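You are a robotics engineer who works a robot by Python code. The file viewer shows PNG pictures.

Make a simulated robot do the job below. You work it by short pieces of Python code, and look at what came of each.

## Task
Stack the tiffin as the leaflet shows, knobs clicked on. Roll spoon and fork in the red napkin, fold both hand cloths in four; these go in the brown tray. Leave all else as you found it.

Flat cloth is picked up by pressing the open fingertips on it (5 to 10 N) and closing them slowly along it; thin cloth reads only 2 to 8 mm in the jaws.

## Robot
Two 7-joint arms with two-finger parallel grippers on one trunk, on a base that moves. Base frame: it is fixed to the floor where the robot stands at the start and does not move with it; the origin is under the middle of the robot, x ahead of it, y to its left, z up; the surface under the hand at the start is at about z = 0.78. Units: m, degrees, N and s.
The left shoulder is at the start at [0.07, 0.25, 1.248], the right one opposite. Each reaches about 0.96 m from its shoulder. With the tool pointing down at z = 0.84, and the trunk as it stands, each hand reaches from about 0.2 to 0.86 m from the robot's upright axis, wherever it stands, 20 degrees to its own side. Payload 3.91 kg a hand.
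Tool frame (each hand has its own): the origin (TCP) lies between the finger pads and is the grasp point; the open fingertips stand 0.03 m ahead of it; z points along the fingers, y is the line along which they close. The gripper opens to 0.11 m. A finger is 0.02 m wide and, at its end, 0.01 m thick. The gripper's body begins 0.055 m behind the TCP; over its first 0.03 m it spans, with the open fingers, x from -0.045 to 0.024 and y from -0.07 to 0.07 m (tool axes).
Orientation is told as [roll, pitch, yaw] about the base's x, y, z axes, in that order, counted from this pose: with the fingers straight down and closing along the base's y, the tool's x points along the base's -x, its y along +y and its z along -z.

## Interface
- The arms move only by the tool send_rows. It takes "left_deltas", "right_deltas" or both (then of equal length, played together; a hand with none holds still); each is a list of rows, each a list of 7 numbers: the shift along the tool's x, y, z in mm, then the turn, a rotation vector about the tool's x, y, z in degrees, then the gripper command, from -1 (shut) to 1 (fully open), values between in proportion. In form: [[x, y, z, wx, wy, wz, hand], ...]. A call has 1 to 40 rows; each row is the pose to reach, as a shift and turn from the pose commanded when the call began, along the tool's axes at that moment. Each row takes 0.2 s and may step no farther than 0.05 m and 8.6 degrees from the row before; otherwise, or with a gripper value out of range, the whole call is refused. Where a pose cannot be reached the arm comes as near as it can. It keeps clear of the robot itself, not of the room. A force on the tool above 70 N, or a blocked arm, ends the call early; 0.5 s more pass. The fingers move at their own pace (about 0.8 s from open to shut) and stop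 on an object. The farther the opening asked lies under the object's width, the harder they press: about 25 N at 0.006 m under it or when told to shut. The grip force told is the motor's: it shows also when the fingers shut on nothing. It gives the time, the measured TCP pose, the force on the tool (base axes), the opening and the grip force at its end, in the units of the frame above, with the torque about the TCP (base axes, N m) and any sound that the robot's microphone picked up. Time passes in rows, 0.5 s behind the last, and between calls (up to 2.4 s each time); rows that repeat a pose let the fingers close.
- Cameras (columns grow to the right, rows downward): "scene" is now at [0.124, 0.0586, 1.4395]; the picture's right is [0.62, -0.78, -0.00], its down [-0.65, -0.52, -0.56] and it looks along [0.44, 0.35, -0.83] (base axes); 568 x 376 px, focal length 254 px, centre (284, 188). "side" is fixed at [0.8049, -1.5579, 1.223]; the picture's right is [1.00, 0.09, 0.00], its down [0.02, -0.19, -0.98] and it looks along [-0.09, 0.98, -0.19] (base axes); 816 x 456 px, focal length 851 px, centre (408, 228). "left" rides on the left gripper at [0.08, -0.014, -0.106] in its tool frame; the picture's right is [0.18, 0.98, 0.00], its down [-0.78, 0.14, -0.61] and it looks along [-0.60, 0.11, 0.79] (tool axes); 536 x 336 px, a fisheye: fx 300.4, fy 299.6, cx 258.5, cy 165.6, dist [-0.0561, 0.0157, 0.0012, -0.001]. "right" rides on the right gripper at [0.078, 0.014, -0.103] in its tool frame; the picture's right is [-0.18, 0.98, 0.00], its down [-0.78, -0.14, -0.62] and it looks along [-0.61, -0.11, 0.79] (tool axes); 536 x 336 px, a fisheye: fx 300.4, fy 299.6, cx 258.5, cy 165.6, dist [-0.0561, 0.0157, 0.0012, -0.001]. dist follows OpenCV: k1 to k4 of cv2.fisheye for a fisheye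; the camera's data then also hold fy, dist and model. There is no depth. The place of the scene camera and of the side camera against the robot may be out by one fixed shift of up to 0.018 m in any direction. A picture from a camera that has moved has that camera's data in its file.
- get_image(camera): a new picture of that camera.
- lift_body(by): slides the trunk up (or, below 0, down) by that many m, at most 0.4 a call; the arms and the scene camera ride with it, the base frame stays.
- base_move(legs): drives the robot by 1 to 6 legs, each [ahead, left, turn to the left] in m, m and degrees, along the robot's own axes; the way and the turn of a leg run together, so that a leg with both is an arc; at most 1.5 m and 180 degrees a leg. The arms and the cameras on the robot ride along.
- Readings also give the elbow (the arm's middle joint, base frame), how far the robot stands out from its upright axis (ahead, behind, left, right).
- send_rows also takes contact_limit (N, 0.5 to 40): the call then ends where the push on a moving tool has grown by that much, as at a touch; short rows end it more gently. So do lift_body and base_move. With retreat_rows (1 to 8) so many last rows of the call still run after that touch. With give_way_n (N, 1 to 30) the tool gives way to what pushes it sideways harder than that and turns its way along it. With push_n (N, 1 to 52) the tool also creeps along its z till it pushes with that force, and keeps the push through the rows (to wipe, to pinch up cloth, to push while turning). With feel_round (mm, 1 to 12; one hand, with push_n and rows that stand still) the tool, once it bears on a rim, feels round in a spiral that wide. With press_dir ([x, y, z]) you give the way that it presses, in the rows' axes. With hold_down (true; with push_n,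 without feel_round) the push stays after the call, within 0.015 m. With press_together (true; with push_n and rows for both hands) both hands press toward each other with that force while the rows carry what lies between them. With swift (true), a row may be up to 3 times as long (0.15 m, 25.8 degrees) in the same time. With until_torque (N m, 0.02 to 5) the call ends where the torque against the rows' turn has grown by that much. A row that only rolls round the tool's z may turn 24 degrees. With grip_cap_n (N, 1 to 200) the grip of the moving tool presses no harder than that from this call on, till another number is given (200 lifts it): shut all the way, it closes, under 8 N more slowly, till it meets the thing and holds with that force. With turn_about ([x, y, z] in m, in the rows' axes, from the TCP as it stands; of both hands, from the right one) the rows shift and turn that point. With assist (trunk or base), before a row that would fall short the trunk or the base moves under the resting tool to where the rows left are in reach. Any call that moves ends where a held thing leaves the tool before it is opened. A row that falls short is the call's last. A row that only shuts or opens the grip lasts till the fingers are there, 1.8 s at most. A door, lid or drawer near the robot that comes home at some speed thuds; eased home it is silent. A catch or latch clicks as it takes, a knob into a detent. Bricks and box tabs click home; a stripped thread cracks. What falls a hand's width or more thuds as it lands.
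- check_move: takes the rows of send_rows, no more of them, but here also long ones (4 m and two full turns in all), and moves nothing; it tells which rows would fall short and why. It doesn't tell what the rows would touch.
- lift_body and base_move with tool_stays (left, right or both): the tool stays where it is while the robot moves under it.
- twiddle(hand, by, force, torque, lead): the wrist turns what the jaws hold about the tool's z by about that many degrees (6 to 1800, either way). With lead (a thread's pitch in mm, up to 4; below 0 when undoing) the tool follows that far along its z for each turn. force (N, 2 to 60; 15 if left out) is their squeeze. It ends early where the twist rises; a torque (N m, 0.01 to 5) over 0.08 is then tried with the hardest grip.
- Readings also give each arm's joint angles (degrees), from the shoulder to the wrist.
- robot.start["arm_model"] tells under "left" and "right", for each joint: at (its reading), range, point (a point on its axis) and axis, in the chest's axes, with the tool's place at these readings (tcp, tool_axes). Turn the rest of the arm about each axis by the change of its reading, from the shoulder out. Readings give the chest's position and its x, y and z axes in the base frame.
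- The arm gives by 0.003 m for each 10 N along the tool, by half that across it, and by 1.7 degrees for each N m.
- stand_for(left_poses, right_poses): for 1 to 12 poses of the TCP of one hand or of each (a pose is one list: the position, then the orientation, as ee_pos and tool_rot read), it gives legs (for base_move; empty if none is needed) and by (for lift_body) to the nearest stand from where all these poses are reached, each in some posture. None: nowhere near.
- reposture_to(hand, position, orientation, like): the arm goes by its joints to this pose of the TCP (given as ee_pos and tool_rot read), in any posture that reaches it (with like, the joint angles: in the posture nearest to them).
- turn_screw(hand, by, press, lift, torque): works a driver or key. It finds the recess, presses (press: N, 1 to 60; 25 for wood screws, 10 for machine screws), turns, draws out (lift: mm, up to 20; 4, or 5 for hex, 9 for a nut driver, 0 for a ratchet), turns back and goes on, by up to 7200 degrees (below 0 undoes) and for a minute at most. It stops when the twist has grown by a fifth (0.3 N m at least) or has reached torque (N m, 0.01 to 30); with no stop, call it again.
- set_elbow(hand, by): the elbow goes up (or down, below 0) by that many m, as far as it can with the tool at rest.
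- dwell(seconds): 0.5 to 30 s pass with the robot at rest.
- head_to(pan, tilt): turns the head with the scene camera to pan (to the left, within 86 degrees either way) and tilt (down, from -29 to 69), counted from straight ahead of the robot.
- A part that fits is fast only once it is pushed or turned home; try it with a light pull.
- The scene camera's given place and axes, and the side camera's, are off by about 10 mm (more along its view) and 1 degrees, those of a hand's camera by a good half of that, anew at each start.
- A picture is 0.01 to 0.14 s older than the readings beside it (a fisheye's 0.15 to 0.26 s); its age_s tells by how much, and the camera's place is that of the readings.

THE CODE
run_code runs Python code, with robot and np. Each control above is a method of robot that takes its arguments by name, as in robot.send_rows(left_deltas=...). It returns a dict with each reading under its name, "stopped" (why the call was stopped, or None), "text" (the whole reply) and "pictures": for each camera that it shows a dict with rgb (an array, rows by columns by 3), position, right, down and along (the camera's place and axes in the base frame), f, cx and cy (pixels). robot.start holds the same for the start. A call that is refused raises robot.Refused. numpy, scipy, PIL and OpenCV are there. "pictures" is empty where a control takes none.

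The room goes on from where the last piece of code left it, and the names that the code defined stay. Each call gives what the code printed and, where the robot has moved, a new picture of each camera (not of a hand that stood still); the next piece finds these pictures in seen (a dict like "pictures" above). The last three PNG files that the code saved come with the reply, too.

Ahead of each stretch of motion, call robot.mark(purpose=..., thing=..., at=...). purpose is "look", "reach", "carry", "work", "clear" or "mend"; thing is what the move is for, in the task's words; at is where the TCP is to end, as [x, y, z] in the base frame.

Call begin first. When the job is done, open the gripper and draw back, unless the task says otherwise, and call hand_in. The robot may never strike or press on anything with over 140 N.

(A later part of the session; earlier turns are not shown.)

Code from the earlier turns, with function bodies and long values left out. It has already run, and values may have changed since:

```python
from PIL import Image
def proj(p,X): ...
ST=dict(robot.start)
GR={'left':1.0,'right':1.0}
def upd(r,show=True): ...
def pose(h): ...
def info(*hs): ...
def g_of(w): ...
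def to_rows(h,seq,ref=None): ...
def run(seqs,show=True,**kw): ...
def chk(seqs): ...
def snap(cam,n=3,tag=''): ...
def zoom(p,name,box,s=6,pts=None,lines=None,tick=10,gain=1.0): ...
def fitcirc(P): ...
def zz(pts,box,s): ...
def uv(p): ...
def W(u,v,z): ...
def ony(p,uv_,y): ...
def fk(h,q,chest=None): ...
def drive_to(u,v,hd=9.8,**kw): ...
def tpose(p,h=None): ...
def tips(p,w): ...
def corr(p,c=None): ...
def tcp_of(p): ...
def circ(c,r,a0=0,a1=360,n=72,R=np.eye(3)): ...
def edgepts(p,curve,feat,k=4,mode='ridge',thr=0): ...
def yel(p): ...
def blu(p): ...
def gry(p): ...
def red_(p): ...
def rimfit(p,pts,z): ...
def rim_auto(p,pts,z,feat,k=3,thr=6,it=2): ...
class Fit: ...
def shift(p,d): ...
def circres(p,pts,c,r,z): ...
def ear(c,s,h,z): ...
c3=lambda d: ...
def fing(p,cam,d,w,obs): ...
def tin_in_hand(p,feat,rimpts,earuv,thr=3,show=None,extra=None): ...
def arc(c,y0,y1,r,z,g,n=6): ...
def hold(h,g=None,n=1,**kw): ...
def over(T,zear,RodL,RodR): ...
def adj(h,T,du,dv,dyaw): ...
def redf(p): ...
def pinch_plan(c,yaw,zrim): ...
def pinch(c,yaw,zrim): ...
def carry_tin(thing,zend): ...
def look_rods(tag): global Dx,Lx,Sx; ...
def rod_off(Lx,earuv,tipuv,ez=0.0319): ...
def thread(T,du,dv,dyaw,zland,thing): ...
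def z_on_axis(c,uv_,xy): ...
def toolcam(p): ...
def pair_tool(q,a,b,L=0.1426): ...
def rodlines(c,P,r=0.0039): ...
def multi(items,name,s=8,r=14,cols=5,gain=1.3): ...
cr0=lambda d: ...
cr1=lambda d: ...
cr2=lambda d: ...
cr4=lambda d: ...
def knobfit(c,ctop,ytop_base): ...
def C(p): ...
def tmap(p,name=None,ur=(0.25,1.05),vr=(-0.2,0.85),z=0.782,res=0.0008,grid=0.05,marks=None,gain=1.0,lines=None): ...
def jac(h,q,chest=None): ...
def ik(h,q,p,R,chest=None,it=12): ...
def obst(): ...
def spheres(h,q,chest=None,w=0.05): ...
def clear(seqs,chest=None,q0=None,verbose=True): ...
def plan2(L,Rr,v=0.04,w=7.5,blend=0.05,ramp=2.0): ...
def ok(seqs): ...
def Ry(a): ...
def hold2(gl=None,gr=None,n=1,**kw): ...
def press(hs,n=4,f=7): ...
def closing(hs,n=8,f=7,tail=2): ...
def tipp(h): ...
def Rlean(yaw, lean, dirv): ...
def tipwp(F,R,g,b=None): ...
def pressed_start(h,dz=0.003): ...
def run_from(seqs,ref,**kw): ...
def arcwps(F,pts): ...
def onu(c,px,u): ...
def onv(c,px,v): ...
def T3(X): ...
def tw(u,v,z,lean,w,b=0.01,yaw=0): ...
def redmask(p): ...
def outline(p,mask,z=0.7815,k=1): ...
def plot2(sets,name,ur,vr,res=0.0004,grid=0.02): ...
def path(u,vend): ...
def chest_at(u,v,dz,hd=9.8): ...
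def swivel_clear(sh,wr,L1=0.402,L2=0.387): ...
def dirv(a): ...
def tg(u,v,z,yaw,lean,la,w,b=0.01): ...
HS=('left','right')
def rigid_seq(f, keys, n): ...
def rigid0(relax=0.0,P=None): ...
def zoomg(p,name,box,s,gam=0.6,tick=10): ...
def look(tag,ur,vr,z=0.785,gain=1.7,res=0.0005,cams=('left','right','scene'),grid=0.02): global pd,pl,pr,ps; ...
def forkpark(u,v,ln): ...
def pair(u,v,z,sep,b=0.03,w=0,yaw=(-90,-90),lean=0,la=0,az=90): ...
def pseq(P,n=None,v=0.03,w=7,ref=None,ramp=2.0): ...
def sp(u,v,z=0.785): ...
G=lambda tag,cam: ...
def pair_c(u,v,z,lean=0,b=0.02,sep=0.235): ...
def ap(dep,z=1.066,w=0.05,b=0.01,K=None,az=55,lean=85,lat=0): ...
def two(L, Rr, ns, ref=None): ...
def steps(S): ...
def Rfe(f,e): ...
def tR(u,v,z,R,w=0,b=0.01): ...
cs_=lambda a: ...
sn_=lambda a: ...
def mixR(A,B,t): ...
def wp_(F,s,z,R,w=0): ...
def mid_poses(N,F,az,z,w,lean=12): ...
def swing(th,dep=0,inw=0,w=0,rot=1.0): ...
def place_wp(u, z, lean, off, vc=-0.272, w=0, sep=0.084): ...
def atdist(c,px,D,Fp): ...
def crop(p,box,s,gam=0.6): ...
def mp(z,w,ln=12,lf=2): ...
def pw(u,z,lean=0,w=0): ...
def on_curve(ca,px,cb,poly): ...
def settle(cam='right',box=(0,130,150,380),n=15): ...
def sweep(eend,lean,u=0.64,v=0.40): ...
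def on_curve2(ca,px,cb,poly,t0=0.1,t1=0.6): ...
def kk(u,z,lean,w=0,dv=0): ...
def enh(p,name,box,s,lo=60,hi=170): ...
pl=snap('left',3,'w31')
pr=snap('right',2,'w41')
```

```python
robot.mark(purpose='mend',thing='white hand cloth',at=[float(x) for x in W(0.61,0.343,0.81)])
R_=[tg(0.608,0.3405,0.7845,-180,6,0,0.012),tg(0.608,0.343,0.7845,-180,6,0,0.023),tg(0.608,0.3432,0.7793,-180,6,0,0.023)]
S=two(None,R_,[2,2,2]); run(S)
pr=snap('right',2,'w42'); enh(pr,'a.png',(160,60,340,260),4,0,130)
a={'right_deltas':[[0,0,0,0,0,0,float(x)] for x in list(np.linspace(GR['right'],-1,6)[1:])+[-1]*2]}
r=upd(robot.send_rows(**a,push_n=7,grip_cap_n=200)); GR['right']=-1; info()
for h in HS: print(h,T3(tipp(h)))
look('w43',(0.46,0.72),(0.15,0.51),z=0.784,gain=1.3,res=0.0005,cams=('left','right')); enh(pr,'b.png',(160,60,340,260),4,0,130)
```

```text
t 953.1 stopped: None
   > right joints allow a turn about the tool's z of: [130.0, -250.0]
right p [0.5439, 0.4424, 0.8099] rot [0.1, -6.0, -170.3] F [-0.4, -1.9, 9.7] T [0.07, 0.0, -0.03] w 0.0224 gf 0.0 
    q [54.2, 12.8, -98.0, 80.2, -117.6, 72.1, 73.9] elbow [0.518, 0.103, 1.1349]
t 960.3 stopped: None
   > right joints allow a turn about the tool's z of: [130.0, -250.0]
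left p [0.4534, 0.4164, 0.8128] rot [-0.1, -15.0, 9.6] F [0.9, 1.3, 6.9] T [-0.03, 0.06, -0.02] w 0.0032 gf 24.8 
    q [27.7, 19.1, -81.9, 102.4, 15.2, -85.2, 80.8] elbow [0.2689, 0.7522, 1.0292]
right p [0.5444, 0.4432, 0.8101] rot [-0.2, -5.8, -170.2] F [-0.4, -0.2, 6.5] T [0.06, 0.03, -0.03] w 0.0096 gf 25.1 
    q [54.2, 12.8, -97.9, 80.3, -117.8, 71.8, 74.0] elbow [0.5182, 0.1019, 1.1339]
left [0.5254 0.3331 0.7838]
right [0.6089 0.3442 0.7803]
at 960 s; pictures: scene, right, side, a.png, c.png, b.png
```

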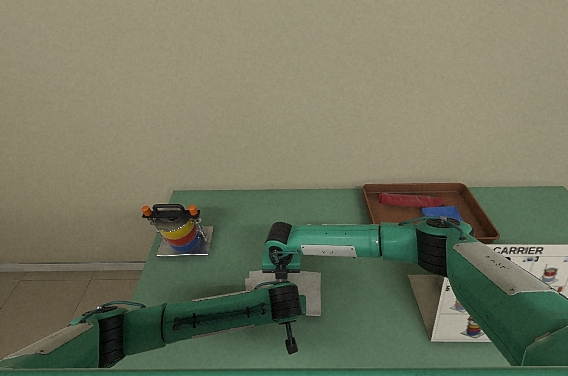

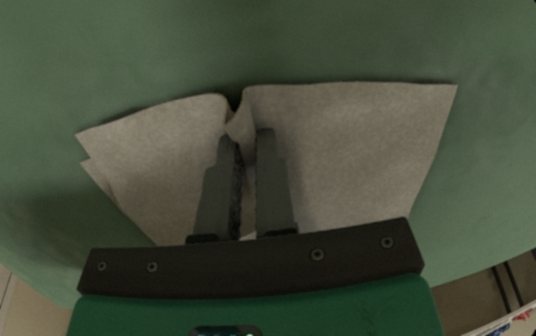

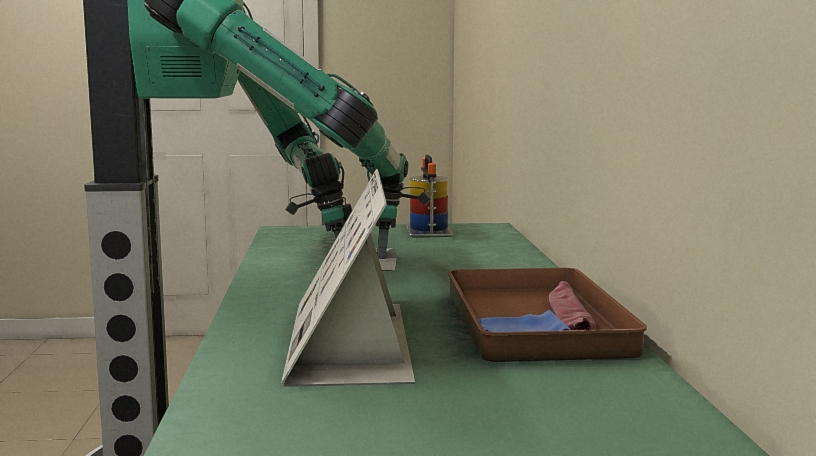

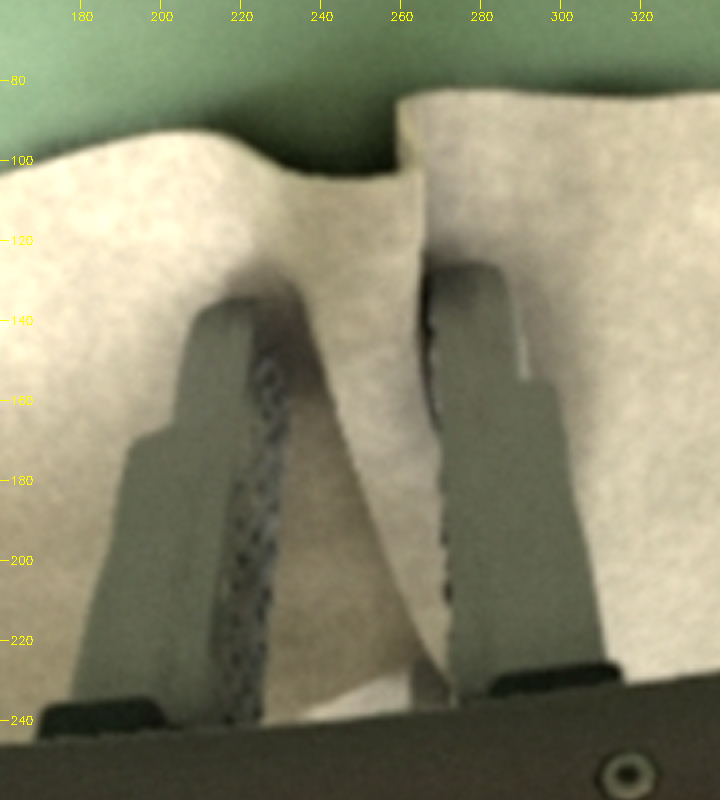

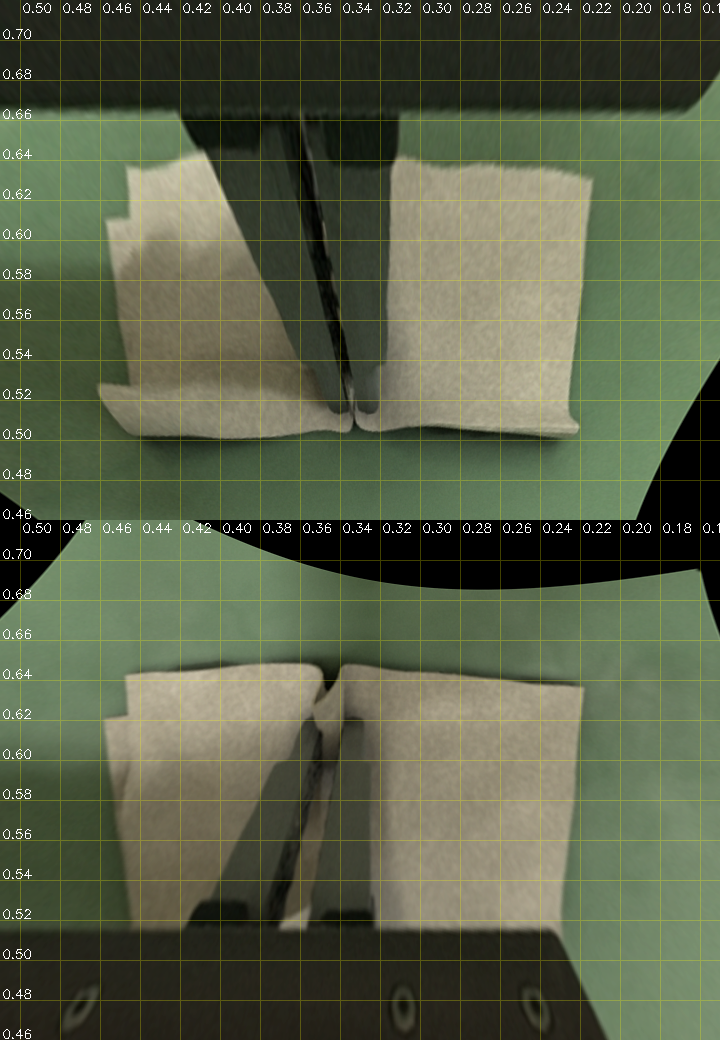

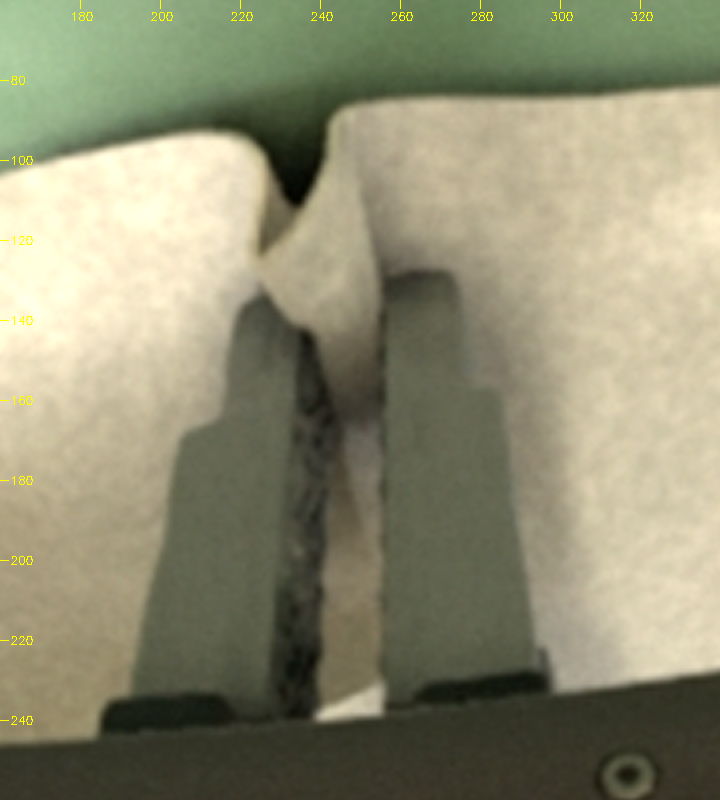

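```python
robot.mark(purpose='work',thing='white hand cloth',at=[float(x) for x in W(0.567,0.338,0.857)])
L=[tg(0.5255,0.3345,0.828,0,15,180,0)]; R_=[tg(0.609,0.340,0.827,-180,8,0,0)]
S=two(L,R_,[6]); steps(S); print(ok(S))
run(S)
look('w44',(0.46,0.72),(0.15,0.51),z=0.784,gain=1.3,res=0.0005,cams=('left','right'))
enh(pl,'a.png',(60,20,460,240),3,20,150); enh(pr,'b.png',(60,10,460,240),4,10,150)
```

```text
left n 6 max step 0.011 0.1
right n 6 max step 0.012 0.6
[0.084, 0.084, 0.084, 0.084, 0.084, 0.084]
clear {('left', 'table'): (0.079, 0), ('right', 'leaflet'): (0.083, 0, 5), ('right', 'table'): (0.079, 0), 'arms': (0.018, 0, (19, 19))} ik err 0.0002 {'left': array([ 29.,  20., -80., 108.,  18., -91.,  81.]), 'right': array([  57.,   14.,  -96.,   85., -113.,   77.,   74.])}
every row is in reach
True
t 962.0 stopped: None
   > left joints allow a turn about the tool's z of: [310.0, -140.0]
   > right joints allow a turn about the tool's z of: [130.0, -250.0]
left p [0.4529, 0.4188, 0.854] rot [-0.1, -14.9, 9.6] F [1.0, 0.6, 0.4] T [-0.07, 0.07, -0.01] w 0.0032 gf 24.3 
    q [28.8, 19.9, -80.0, 108.4, 16.9, -91.0, 80.5] elbow [0.2742, 0.7579, 1.0339]
right p [0.5465, 0.4386, 0.8534] rot [0.3, -8.4, -170.3] F [0.1, -0.1, 0.2] T [0.04, 0.05, -0.04] w 0.0092 gf 24.8 
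    q [57.0, 14.7, -95.9, 85.1, -113.5, 76.8, 74.5] elbow [0.5292, 0.0921, 1.1519]
at 962 s; pictures: scene, right, left, side, c.png, a.png, b.png
```

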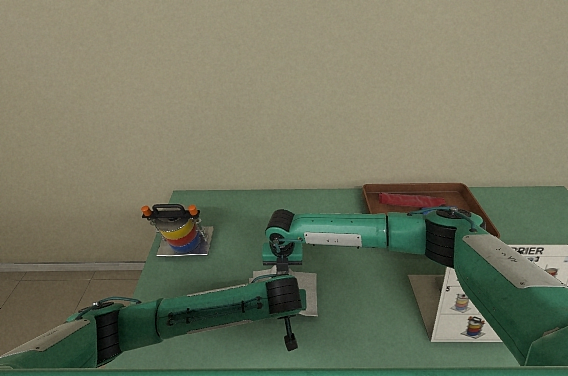

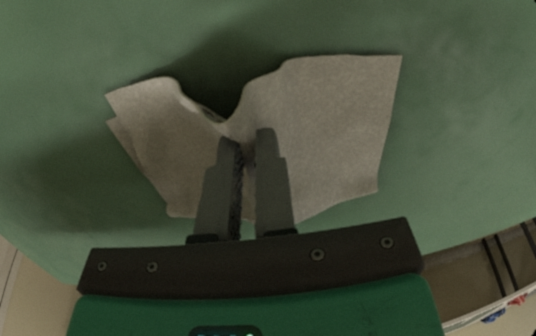

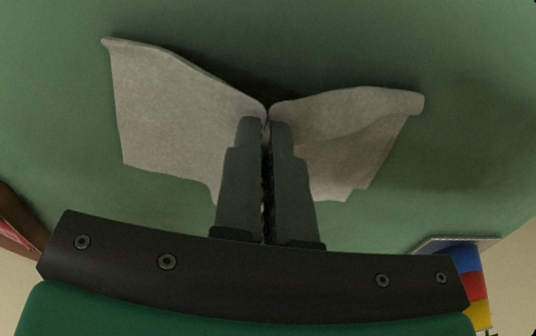

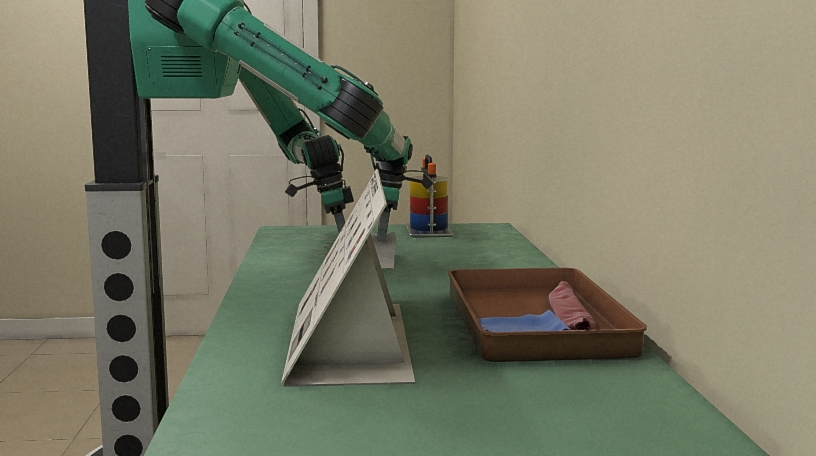

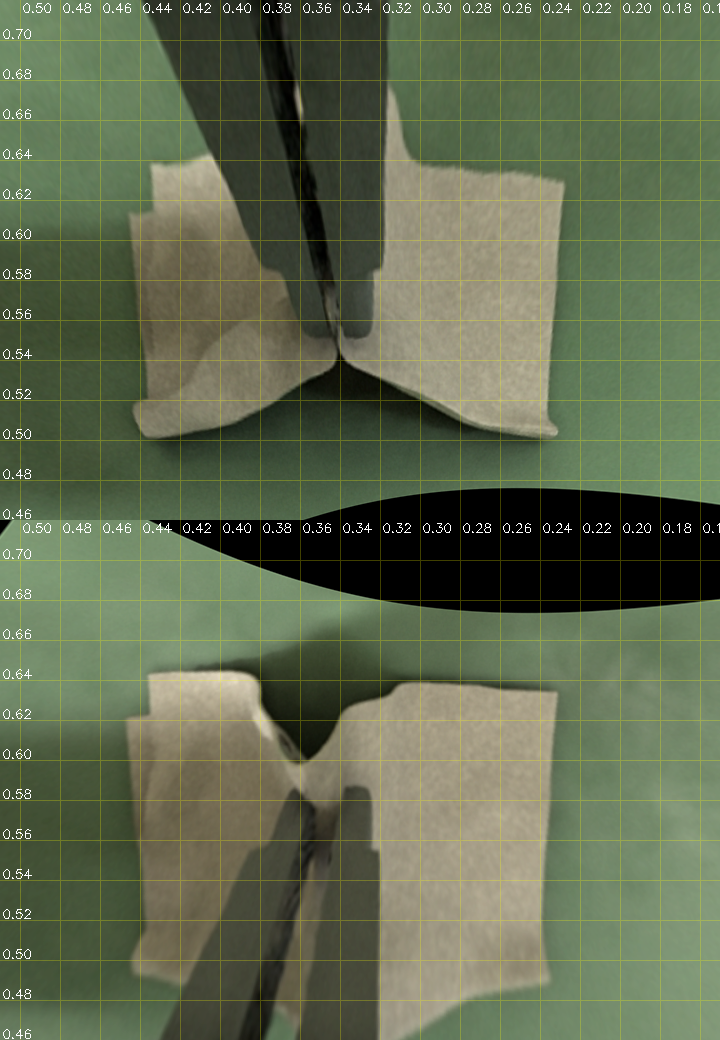

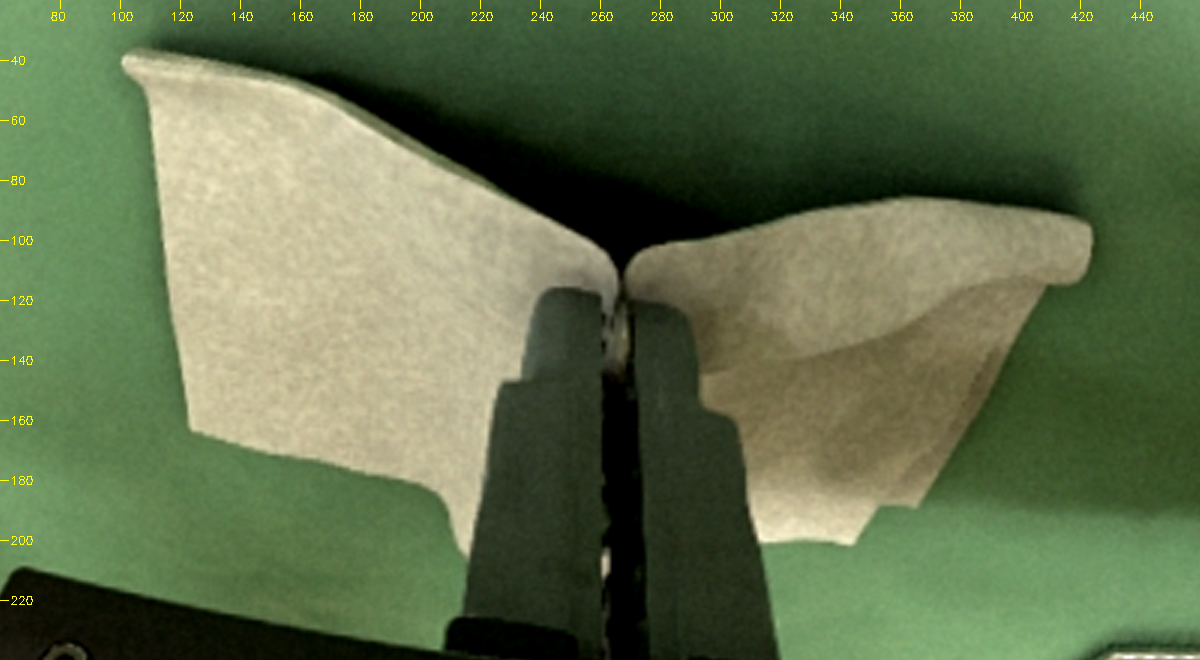

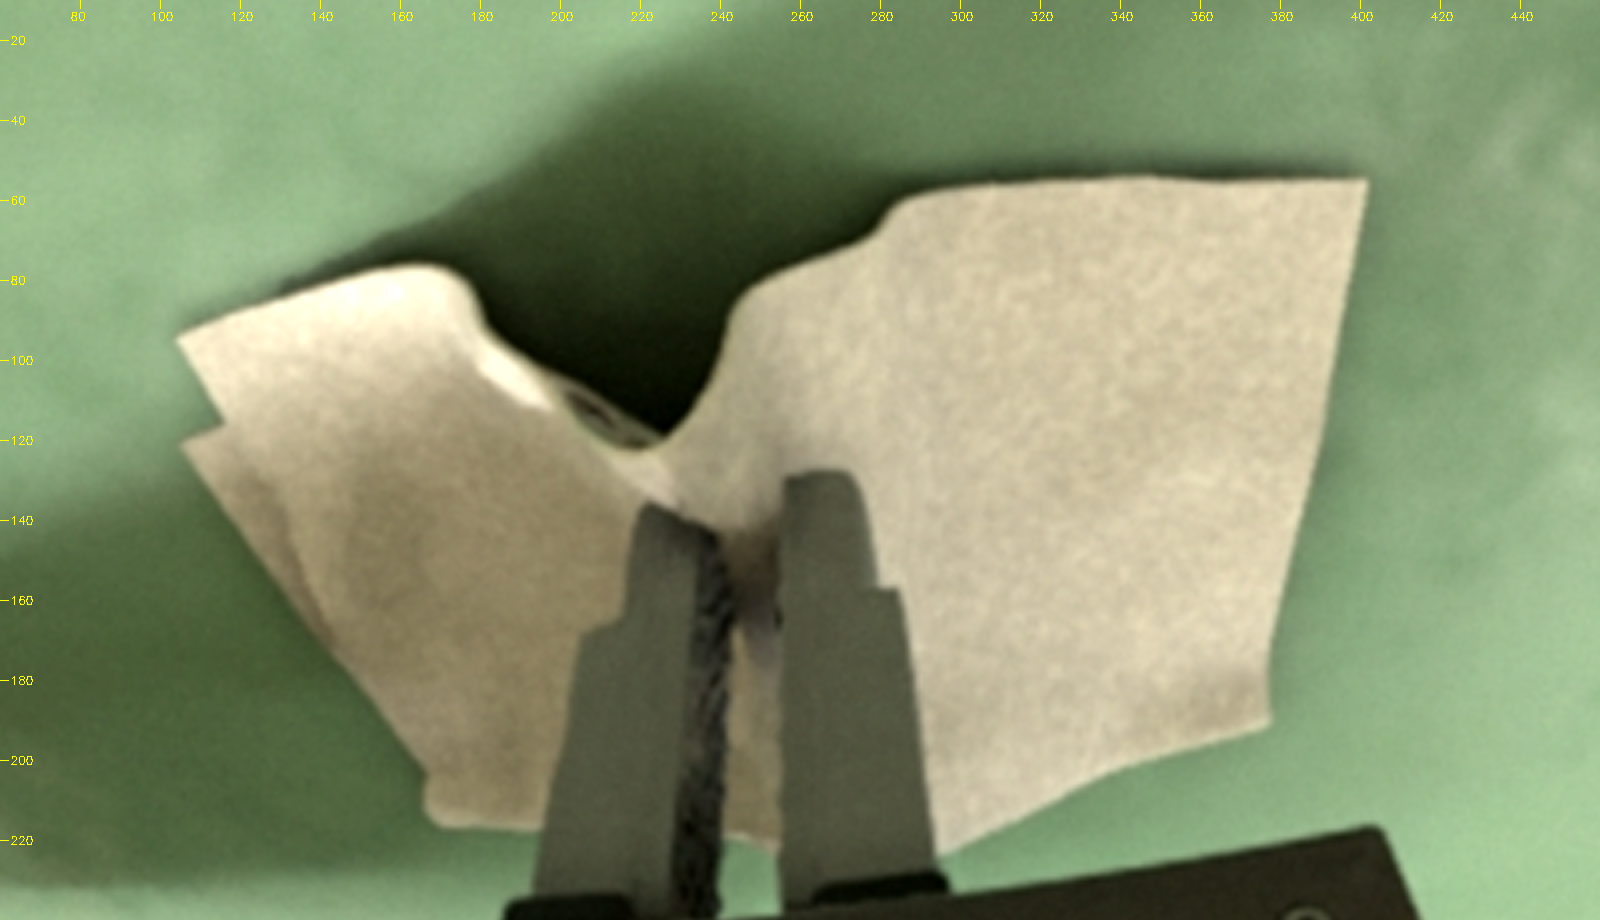

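```python
a=tg(0.5255,0.336,0.828,0,15,180,0); b=tg(0.6085,0.337,0.827,-180,8,0,0)
f,M,az0=rigid0(relax=0.001,P={'left':(a[0],a[1]),'right':(b[0],b[1])}); m=T3(M); print(m,az0)
x,y,h=ST['robot x, y, heading']; ru,rv=uv(np.array([x,y,0]))[:2]; print(ru,rv)
S=rigid_seq(f,[(m[0],m[1],m[2],az0,0),(m[0],m[1],0.87,az0,0),(m[0]+0.012,m[1],0.935,az0-10,0),(ru+0.546,rv-0.008,0.98,-89.5,0)],24)
steps(S); g=ok(S); print(g)
print(ST['left_joint angles'],ST['right_joint angles'],[j['range'] for j in robot.start['arm_model']['right']['joints']] if 'joints' in robot.start['arm_model']['right'] else robot.start['arm_model']['right'].keys())
```

```text
[0.567  0.3365 0.8275] 0.6902771978651254
0.13910023062372007 0.3347079112307145
left n 24 max step 0.026 5.2
right n 24 max step 0.026 5.2
[0.082, 0.082, 0.082, 0.082, 0.082, 0.082, 0.082, 0.082, 0.082, 0.082, 0.082, 0.082, 0.082, 0.082, 0.082, 0.082, 0.082, 0.082, 0.082, 0.082, 0.082, 0.082, 0.082, 0.082]
clear {('right', 'leaflet'): (0.087, 0, 5), 'arms': (0.019, 0, (19, 19))} ik err 0.0002 {'left': array([ 59.,  29., -76., 100.,  69., -79., -24.]), 'right': array([  60.,   27.,  -77.,   99., -113.,   85.,  158.])}
every row is in reach
True
[28.8, 19.9, -80.0, 108.4, 16.9, -91.0, 80.5] [57.0, 14.7, -95.9, 85.1, -113.5, 76.8, 74.5] dict_keys(['at', 'range', 'point', 'axis', 'slides', 'tcp', 'tool_axes'])
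at 962 s; pictures: scene, side
```

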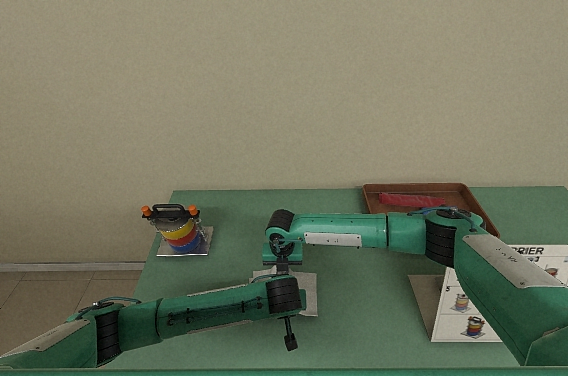

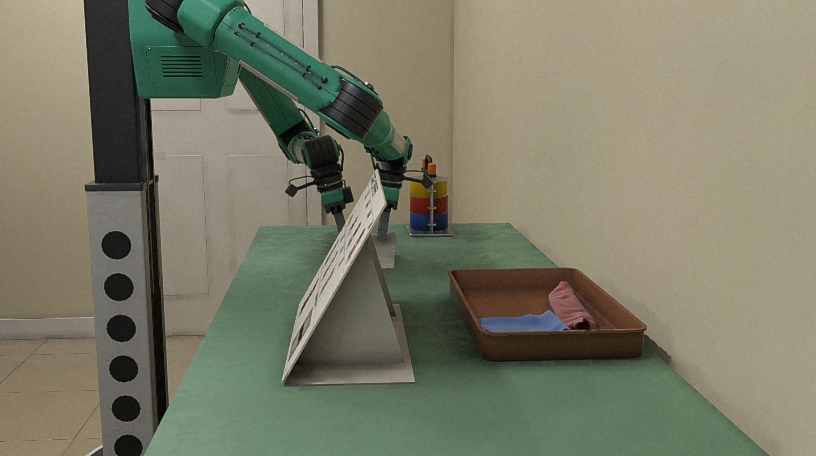

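```python
robot.mark(purpose='carry',thing='white hand cloth',at=[float(x) for x in W(ru+0.546,rv-0.008,1.01)])
run(S)
pl=snap('left',1,'w45'); pr=snap('right',1,'w45'); ps=snap('scene',4,'w45'); pd=snap('side',3,'w45')
for h in HS: print(h,T3(tipp(h)))
zoomg(ps,'a.png',(235,170,335,270),8,0.9,20); zoomg(pd,'b.png',(365,130,465,260),7,0.9,20)
```

```text
t 967.2 stopped: None
   > left joints allow a turn about the tool's z of: [150.0, -230.0]
   > right joints allow a turn about the tool's z of: [40.0, -330.0]
left p [0.6106, 0.4866, 1.0091] rot [0.0, -14.9, -79.9] F [0.8, -0.9, 0.1] T [-0.07, 0.05, 0.0] w 0.0032 gf 25.2 
    q [58.4, 28.9, -75.2, 100.5, 68.4, -79.3, -22.8] elbow [0.3829, 0.8369, 1.1841]
right p [0.6265, 0.3938, 1.0092] rot [-0.1, -8.1, 99.7] F [0.3, 1.5, 0.2] T [0.05, 0.07, 0.01] w 0.0034 gf 11.4 
    q [60.2, 27.3, -76.9, 99.8, -113.5, 85.2, 158.8] elbow [0.5339, 0.0071, 1.1899]
left [0.6846 0.3679 0.9801]
right [0.6844 0.2856 0.9795]
at 968 s; pictures: scene, right, left, side, a.png, b.png
```

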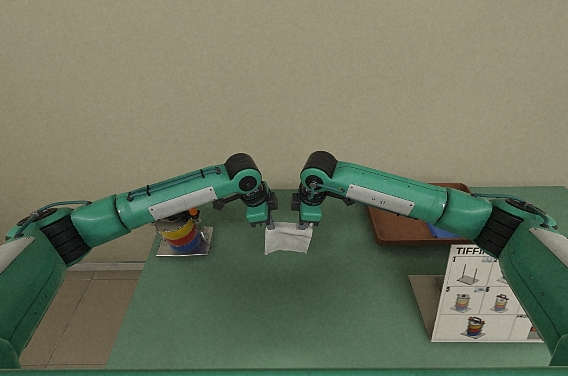

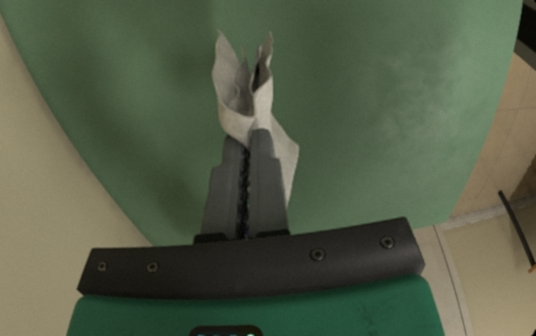

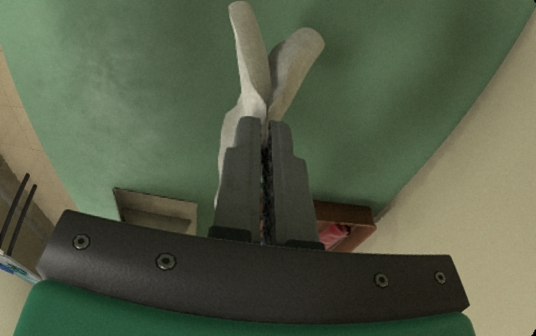

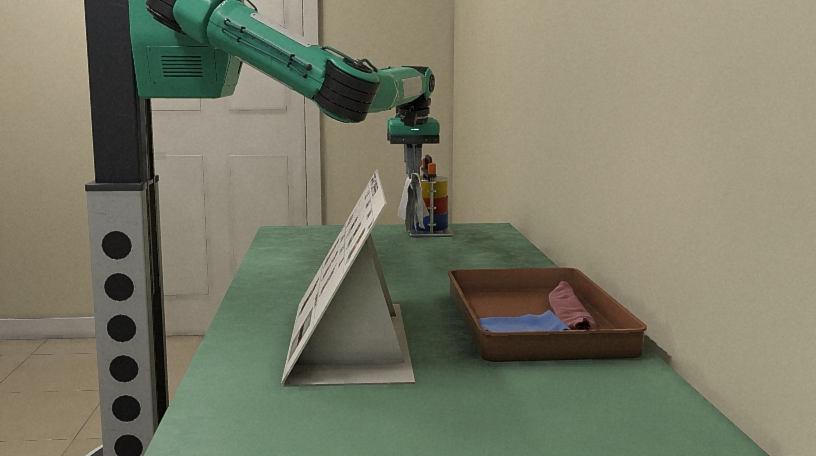

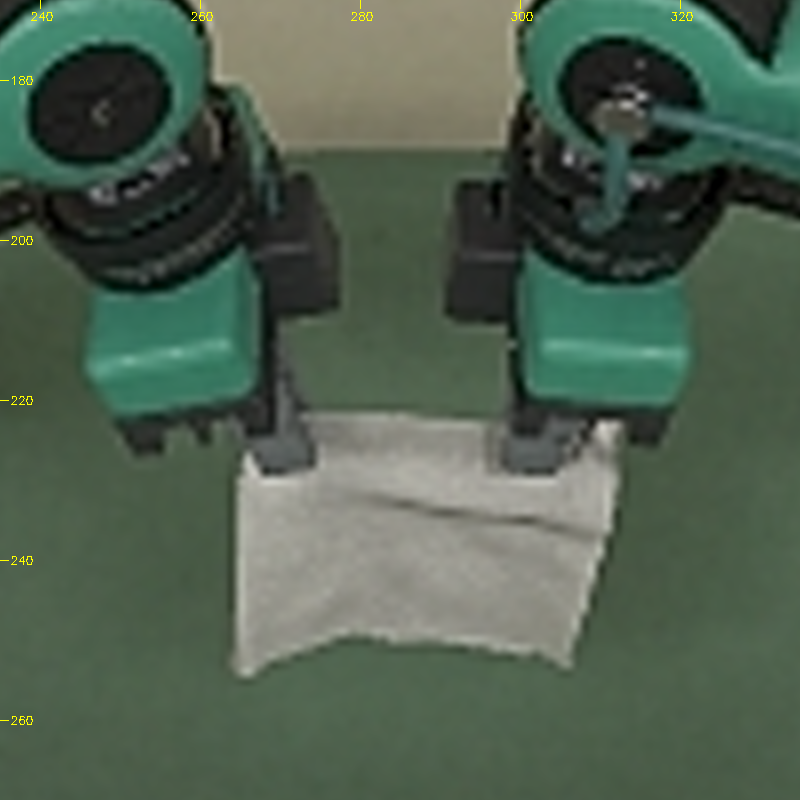

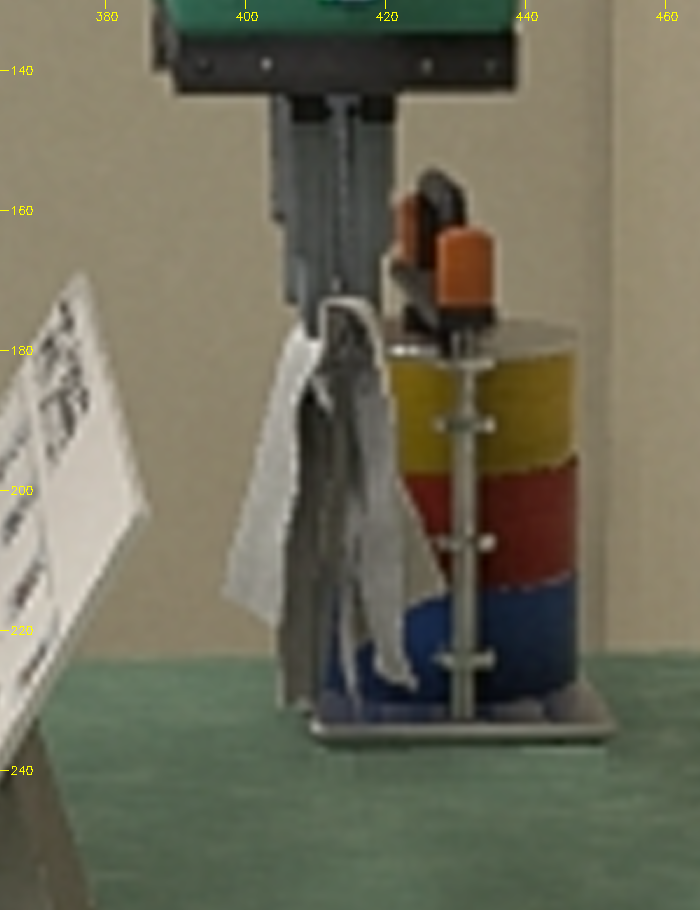

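```python
robot.mark(purpose='carry',thing='white hand cloth',at=[float(x) for x in W(0.80,-0.087,1.11)])
upd(robot.lift_body(by=0.10)); info()
if min(ST['left_grip_width'],ST['right_grip_width'])>0.0028:
    drive_to(0.255,-0.079); info()
for h in HS: print(h,T3(tipp(h)))
pl=snap('left',1,'w46'); pr=snap('right',1,'w46'); ps=snap('scene',4,'w46'); pd=snap('side',3,'w46')
Image.fromarray(tmap(ps,None,ur=(0.68,1.04),vr=(-0.42,0.08),z=0.787,res=0.0005,grid=0.02,gain=1.4)).save('c.png')
```

```text
t 969.5 stopped: None
left p [0.6116, 0.4863, 1.1086] rot [0.0, -14.9, -79.8] F [0.8, 0.2, 0.4] T [-0.09, 0.09, 0.0] w 0.0032 gf 25.0 
    q [59.1, 29.0, -76.1, 100.4, 68.7, -78.7, -22.5] elbow [0.385, 0.837, 1.2871]
right p [0.6265, 0.394, 1.1084] rot [-0.1, -8.1, 99.7] F [0.2, 0.4, 0.2] T [0.07, 0.02, 0.0] w 0.0034 gf 11.3 
    q [60.3, 27.3, -77.1, 99.8, -113.5, 85.1, 158.8] elbow [0.5339, 0.008, 1.2901]
t 973.0 stopped: None
robot uv [ 0.2583 -0.0789  0.    ] 10.0 stands out [0.6, 0.29, 0.5, 0.49]
left p [0.796, 0.1014, 1.1093] rot [0.0, -14.9, -79.7] F [0.8, 0.0, 0.3] T [-0.1, 0.07, 0.0] w 0.0032 gf 24.8 
    q [59.1, 29.0, -76.1, 100.5, 68.8, -78.8, -22.4] elbow [0.569, 0.4518, 1.2871]
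right p [0.8114, 0.0087, 1.1096] rot [-0.1, -8.1, 99.9] F [0.0, 0.9, 0.5] T [0.04, 0.01, 0.0] w 0.0034 gf 11.9 
    q [60.3, 27.3, -77.1, 100.0, -113.4, 85.1, 158.8] elbow [0.721, -0.378, 1.291]
left [ 0.8017 -0.0433  1.0803]
right [ 0.8011 -0.1253  1.0799]
at 973 s; pictures: scene, right, left, side, c.png
```

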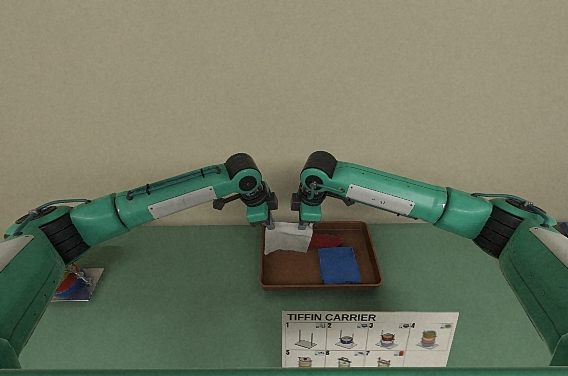

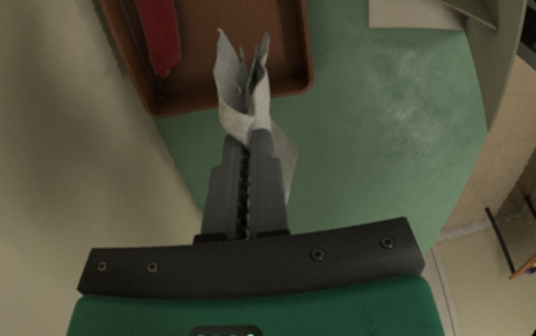

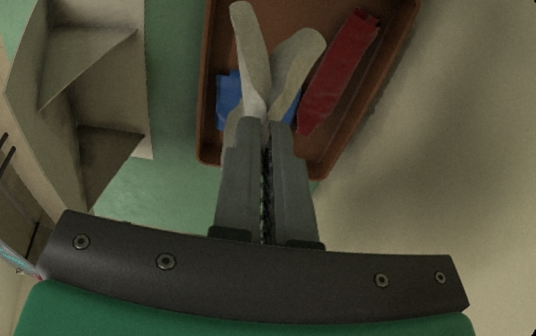

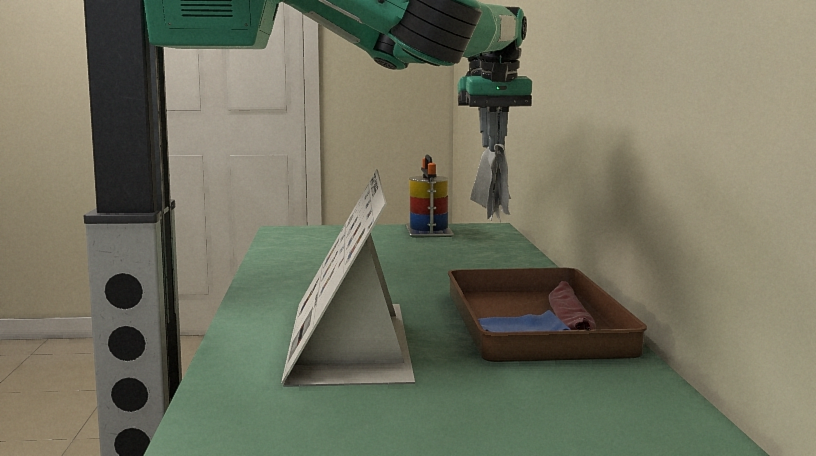

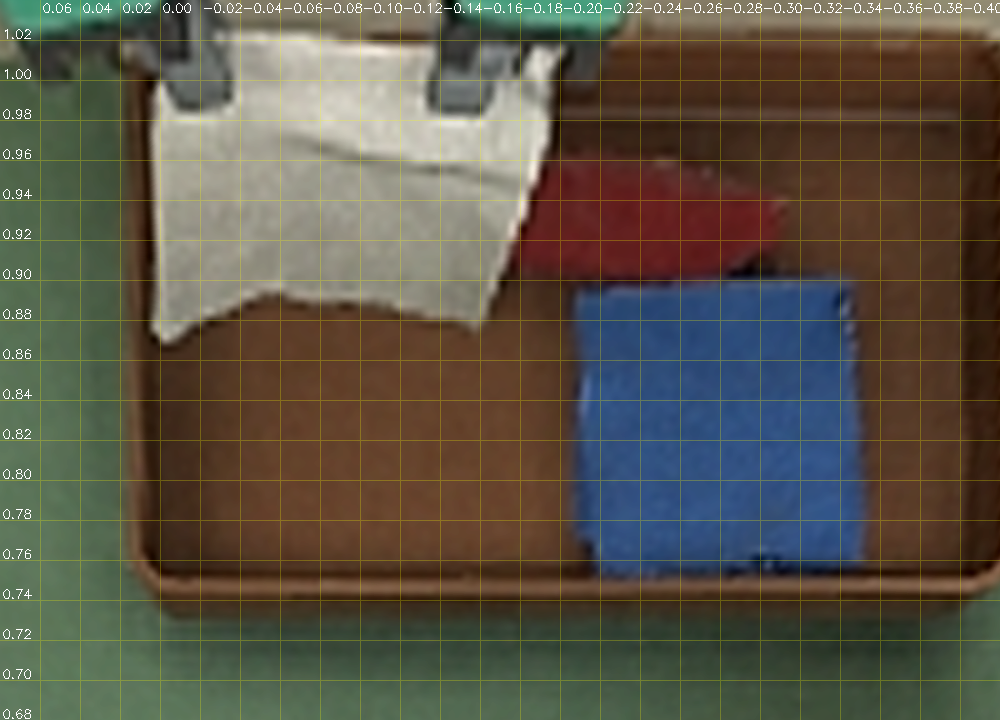

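```python
pl=snap('left',3,'w47'); pr=snap('right',3,'w47')
ims=[tmap(p,None,ur=(0.68,1.04),vr=(-0.42,0.08),z=0.787,res=0.0006,grid=0.02,gain=2.0) for p in (pl,pr)]
Image.fromarray(np.hstack(ims)).save('c.png')
zoomg(pr,'a.png',(90,0,340,150),5,0.6,20); zoomg(pl,'b.png',(180,0,430,200),5,0.6,20)
```

```text
at 973 s; pictures: c.png, a.png, b.png
```

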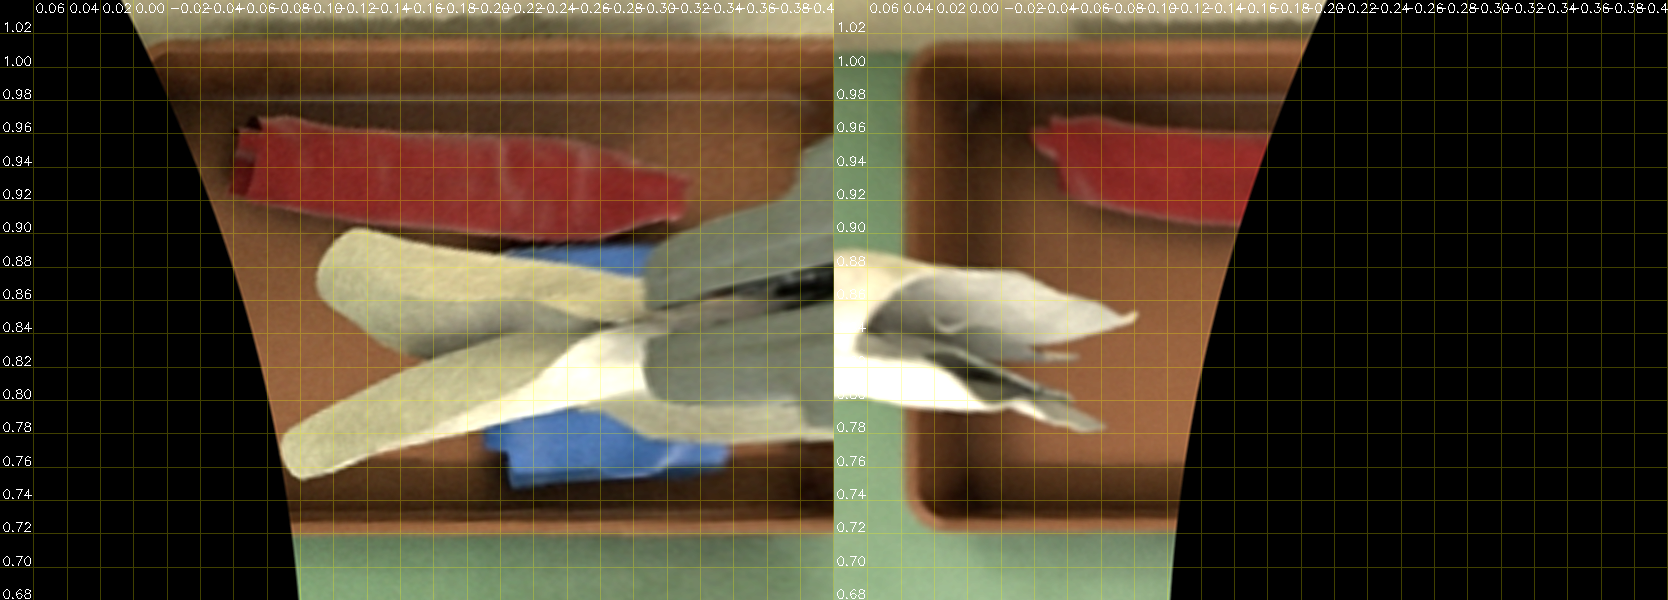

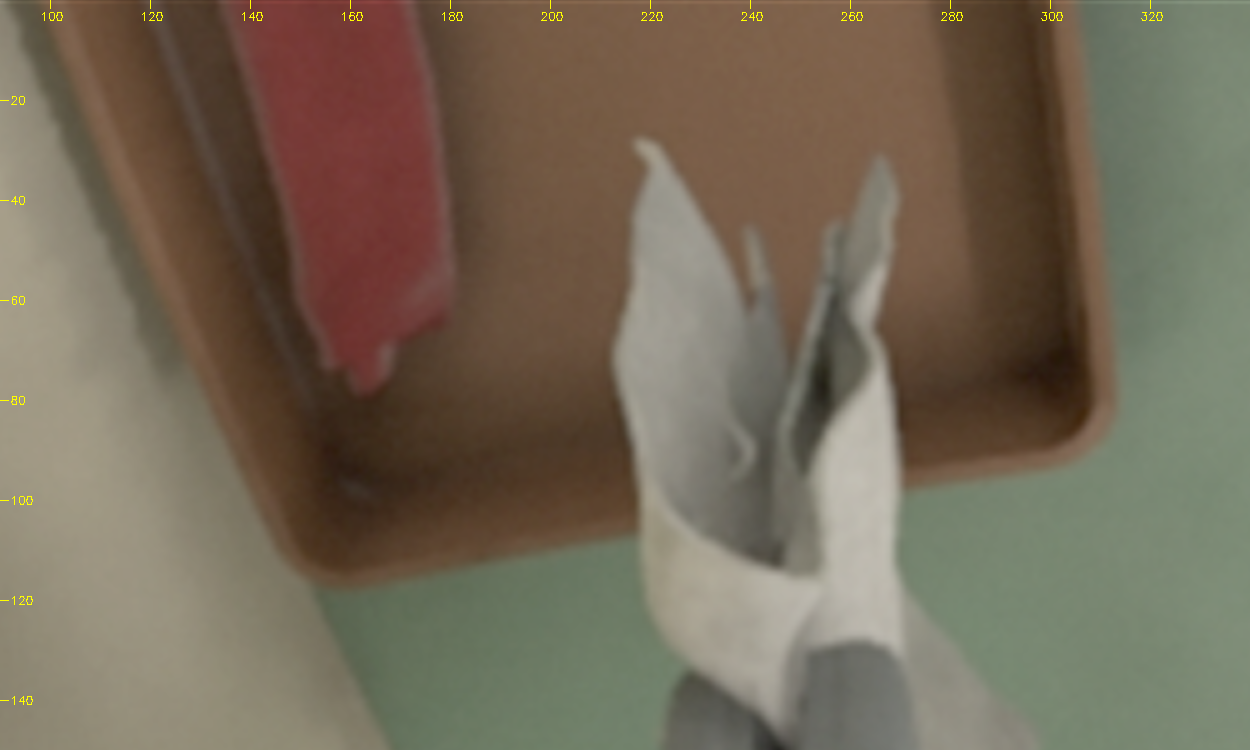

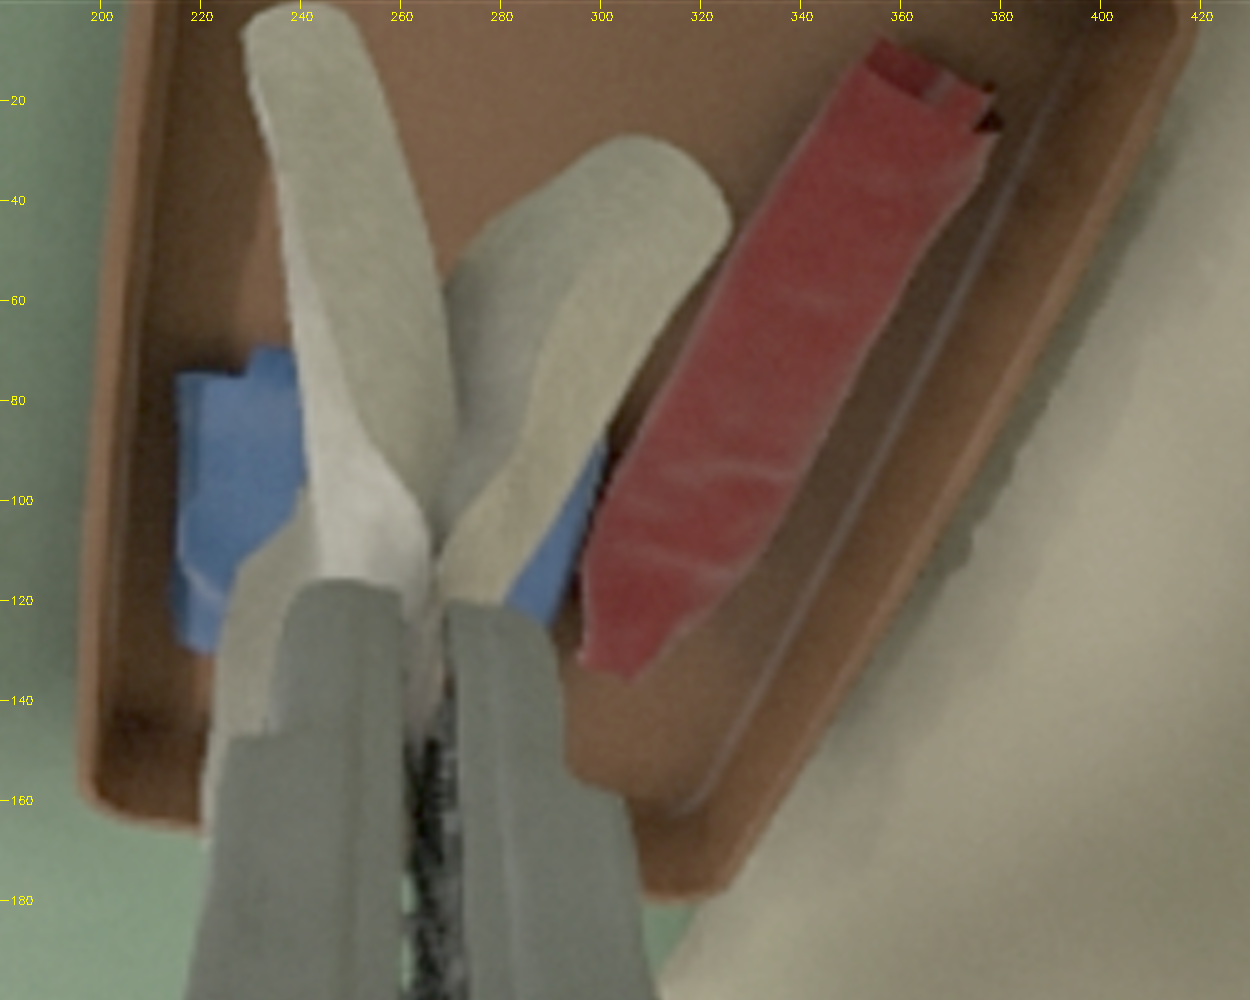

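```python
pd=snap('side',3,'w47'); zoomg(pd,'b.png',(455,130,535,230),9,0.9,10)
for px,v in [((471,199),-0.03),((505,199),-0.03),((488,218),-0.15),((499,220),-0.15),((510,213),-0.16)]: print(px,T3(onv(C(pd),np.array(px,float),v)))
for h in HS: print(h,T3(tipp(h)),T3(onv(C(pd),proj(C(pd),tipp(h)),T3(tipp(h))[1])),proj(C(pd),tipp(h)))
P0={h:pose(h) for h in HS}; vc=-0.093; sepv=0.0825
def pw(u,z,lean=0,w=0): return place_wp(u,z,lean,(0,-0.002),vc=vc,w=w,sep=sepv)
keys=[(0.735,1.02,-3),(0.688,0.955,-9),(0.700,0.922,-9),(0.785,0.903,-6),(0.838,0.862,-6),(0.874,0.80,-6)]
S=two([pw(*k)[0] for k in keys],[pw(*k)[1] for k in keys],[4,4,3,5,4,5]); steps(S); print(ok(S))
keys0=[(0.735,1.02,0),(0.696,0.962,0),(0.715,0.929,0),(0.785,0.906,0),(0.838,0.862,0),(0.874,0.80,0)]
S0=two([pw(*k)[0] for k in keys0],[pw(*k)[1] for k in keys0],[4,4,3,4,4,5]); print(ok(S0))
```

```text
(471, 199) [ 0.7698 -0.03    0.9768]
(505, 199) [ 0.837  -0.03    0.9757]
(488, 218) [ 0.7831 -0.15    0.9594]
(499, 220) [ 0.8034 -0.15    0.9553]
(510, 213) [ 0.8215 -0.16    0.9696]
left [ 0.8017 -0.0433  1.0803] [ 0.8016 -0.0433  1.0802] [488.9707 146.4094]
right [ 0.8011 -0.1253  1.0799] [ 0.801  -0.1253  1.0798] [496.2614 150.4827]
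left n 25 max step 0.025 2.1
right n 25 max step 0.025 2.1
[0.082, 0.082, 0.082, 0.082, 0.083, 0.083, 0.083, 0.083, 0.083, 0.083, 0.083, 0.083, 0.083, 0.083, 0.083, 0.083, 0.083, 0.083, 0.083, 0.083, 0.083, 0.083, 0.083, 0.083, 0.083]
clear {('left', 'leaflet'): (0.059, 8, 20), ('left', 'tray'): (0.035, 24, 28), ('left', 'table'): (0.088, 24), ('right', 'leaflet'): (0.05, 8, 22), ('right', 'tray'): (0.07, 24, 20), ('right', 'table'): (0.089, 24), 'arms': (0.019, 0, (19, 19))} ik err 0.0002 {'left': array([ 48.,   4., -78.,  36.,  75., -58., -62.]), 'right': array([  48.,    5.,  -80.,   37., -110.,   61.,  122.])}
every row is in reach
True
clear {('left', 'leaflet'): (0.053, 8, 20), ('left', 'tray'): (0.035, 23, 28), ('left', 'table'): (0.093, 23), ('right', 'leaflet'): (0.042, 8, 22), ('right', 'tray'): (0.081, 12, 30), ('right', 'table'): (0.093, 23), 'arms': (0.019, 0, (19, 19))} ik err 0.0001 {'left': array([ 47.,   8., -81.,  45.,  70., -53., -55.]), 'right': array([  48.,    9.,  -82.,   46., -116.,   57.,  129.])}
every row is in reach
True
at 973 s; pictures: scene, side, b.png
```

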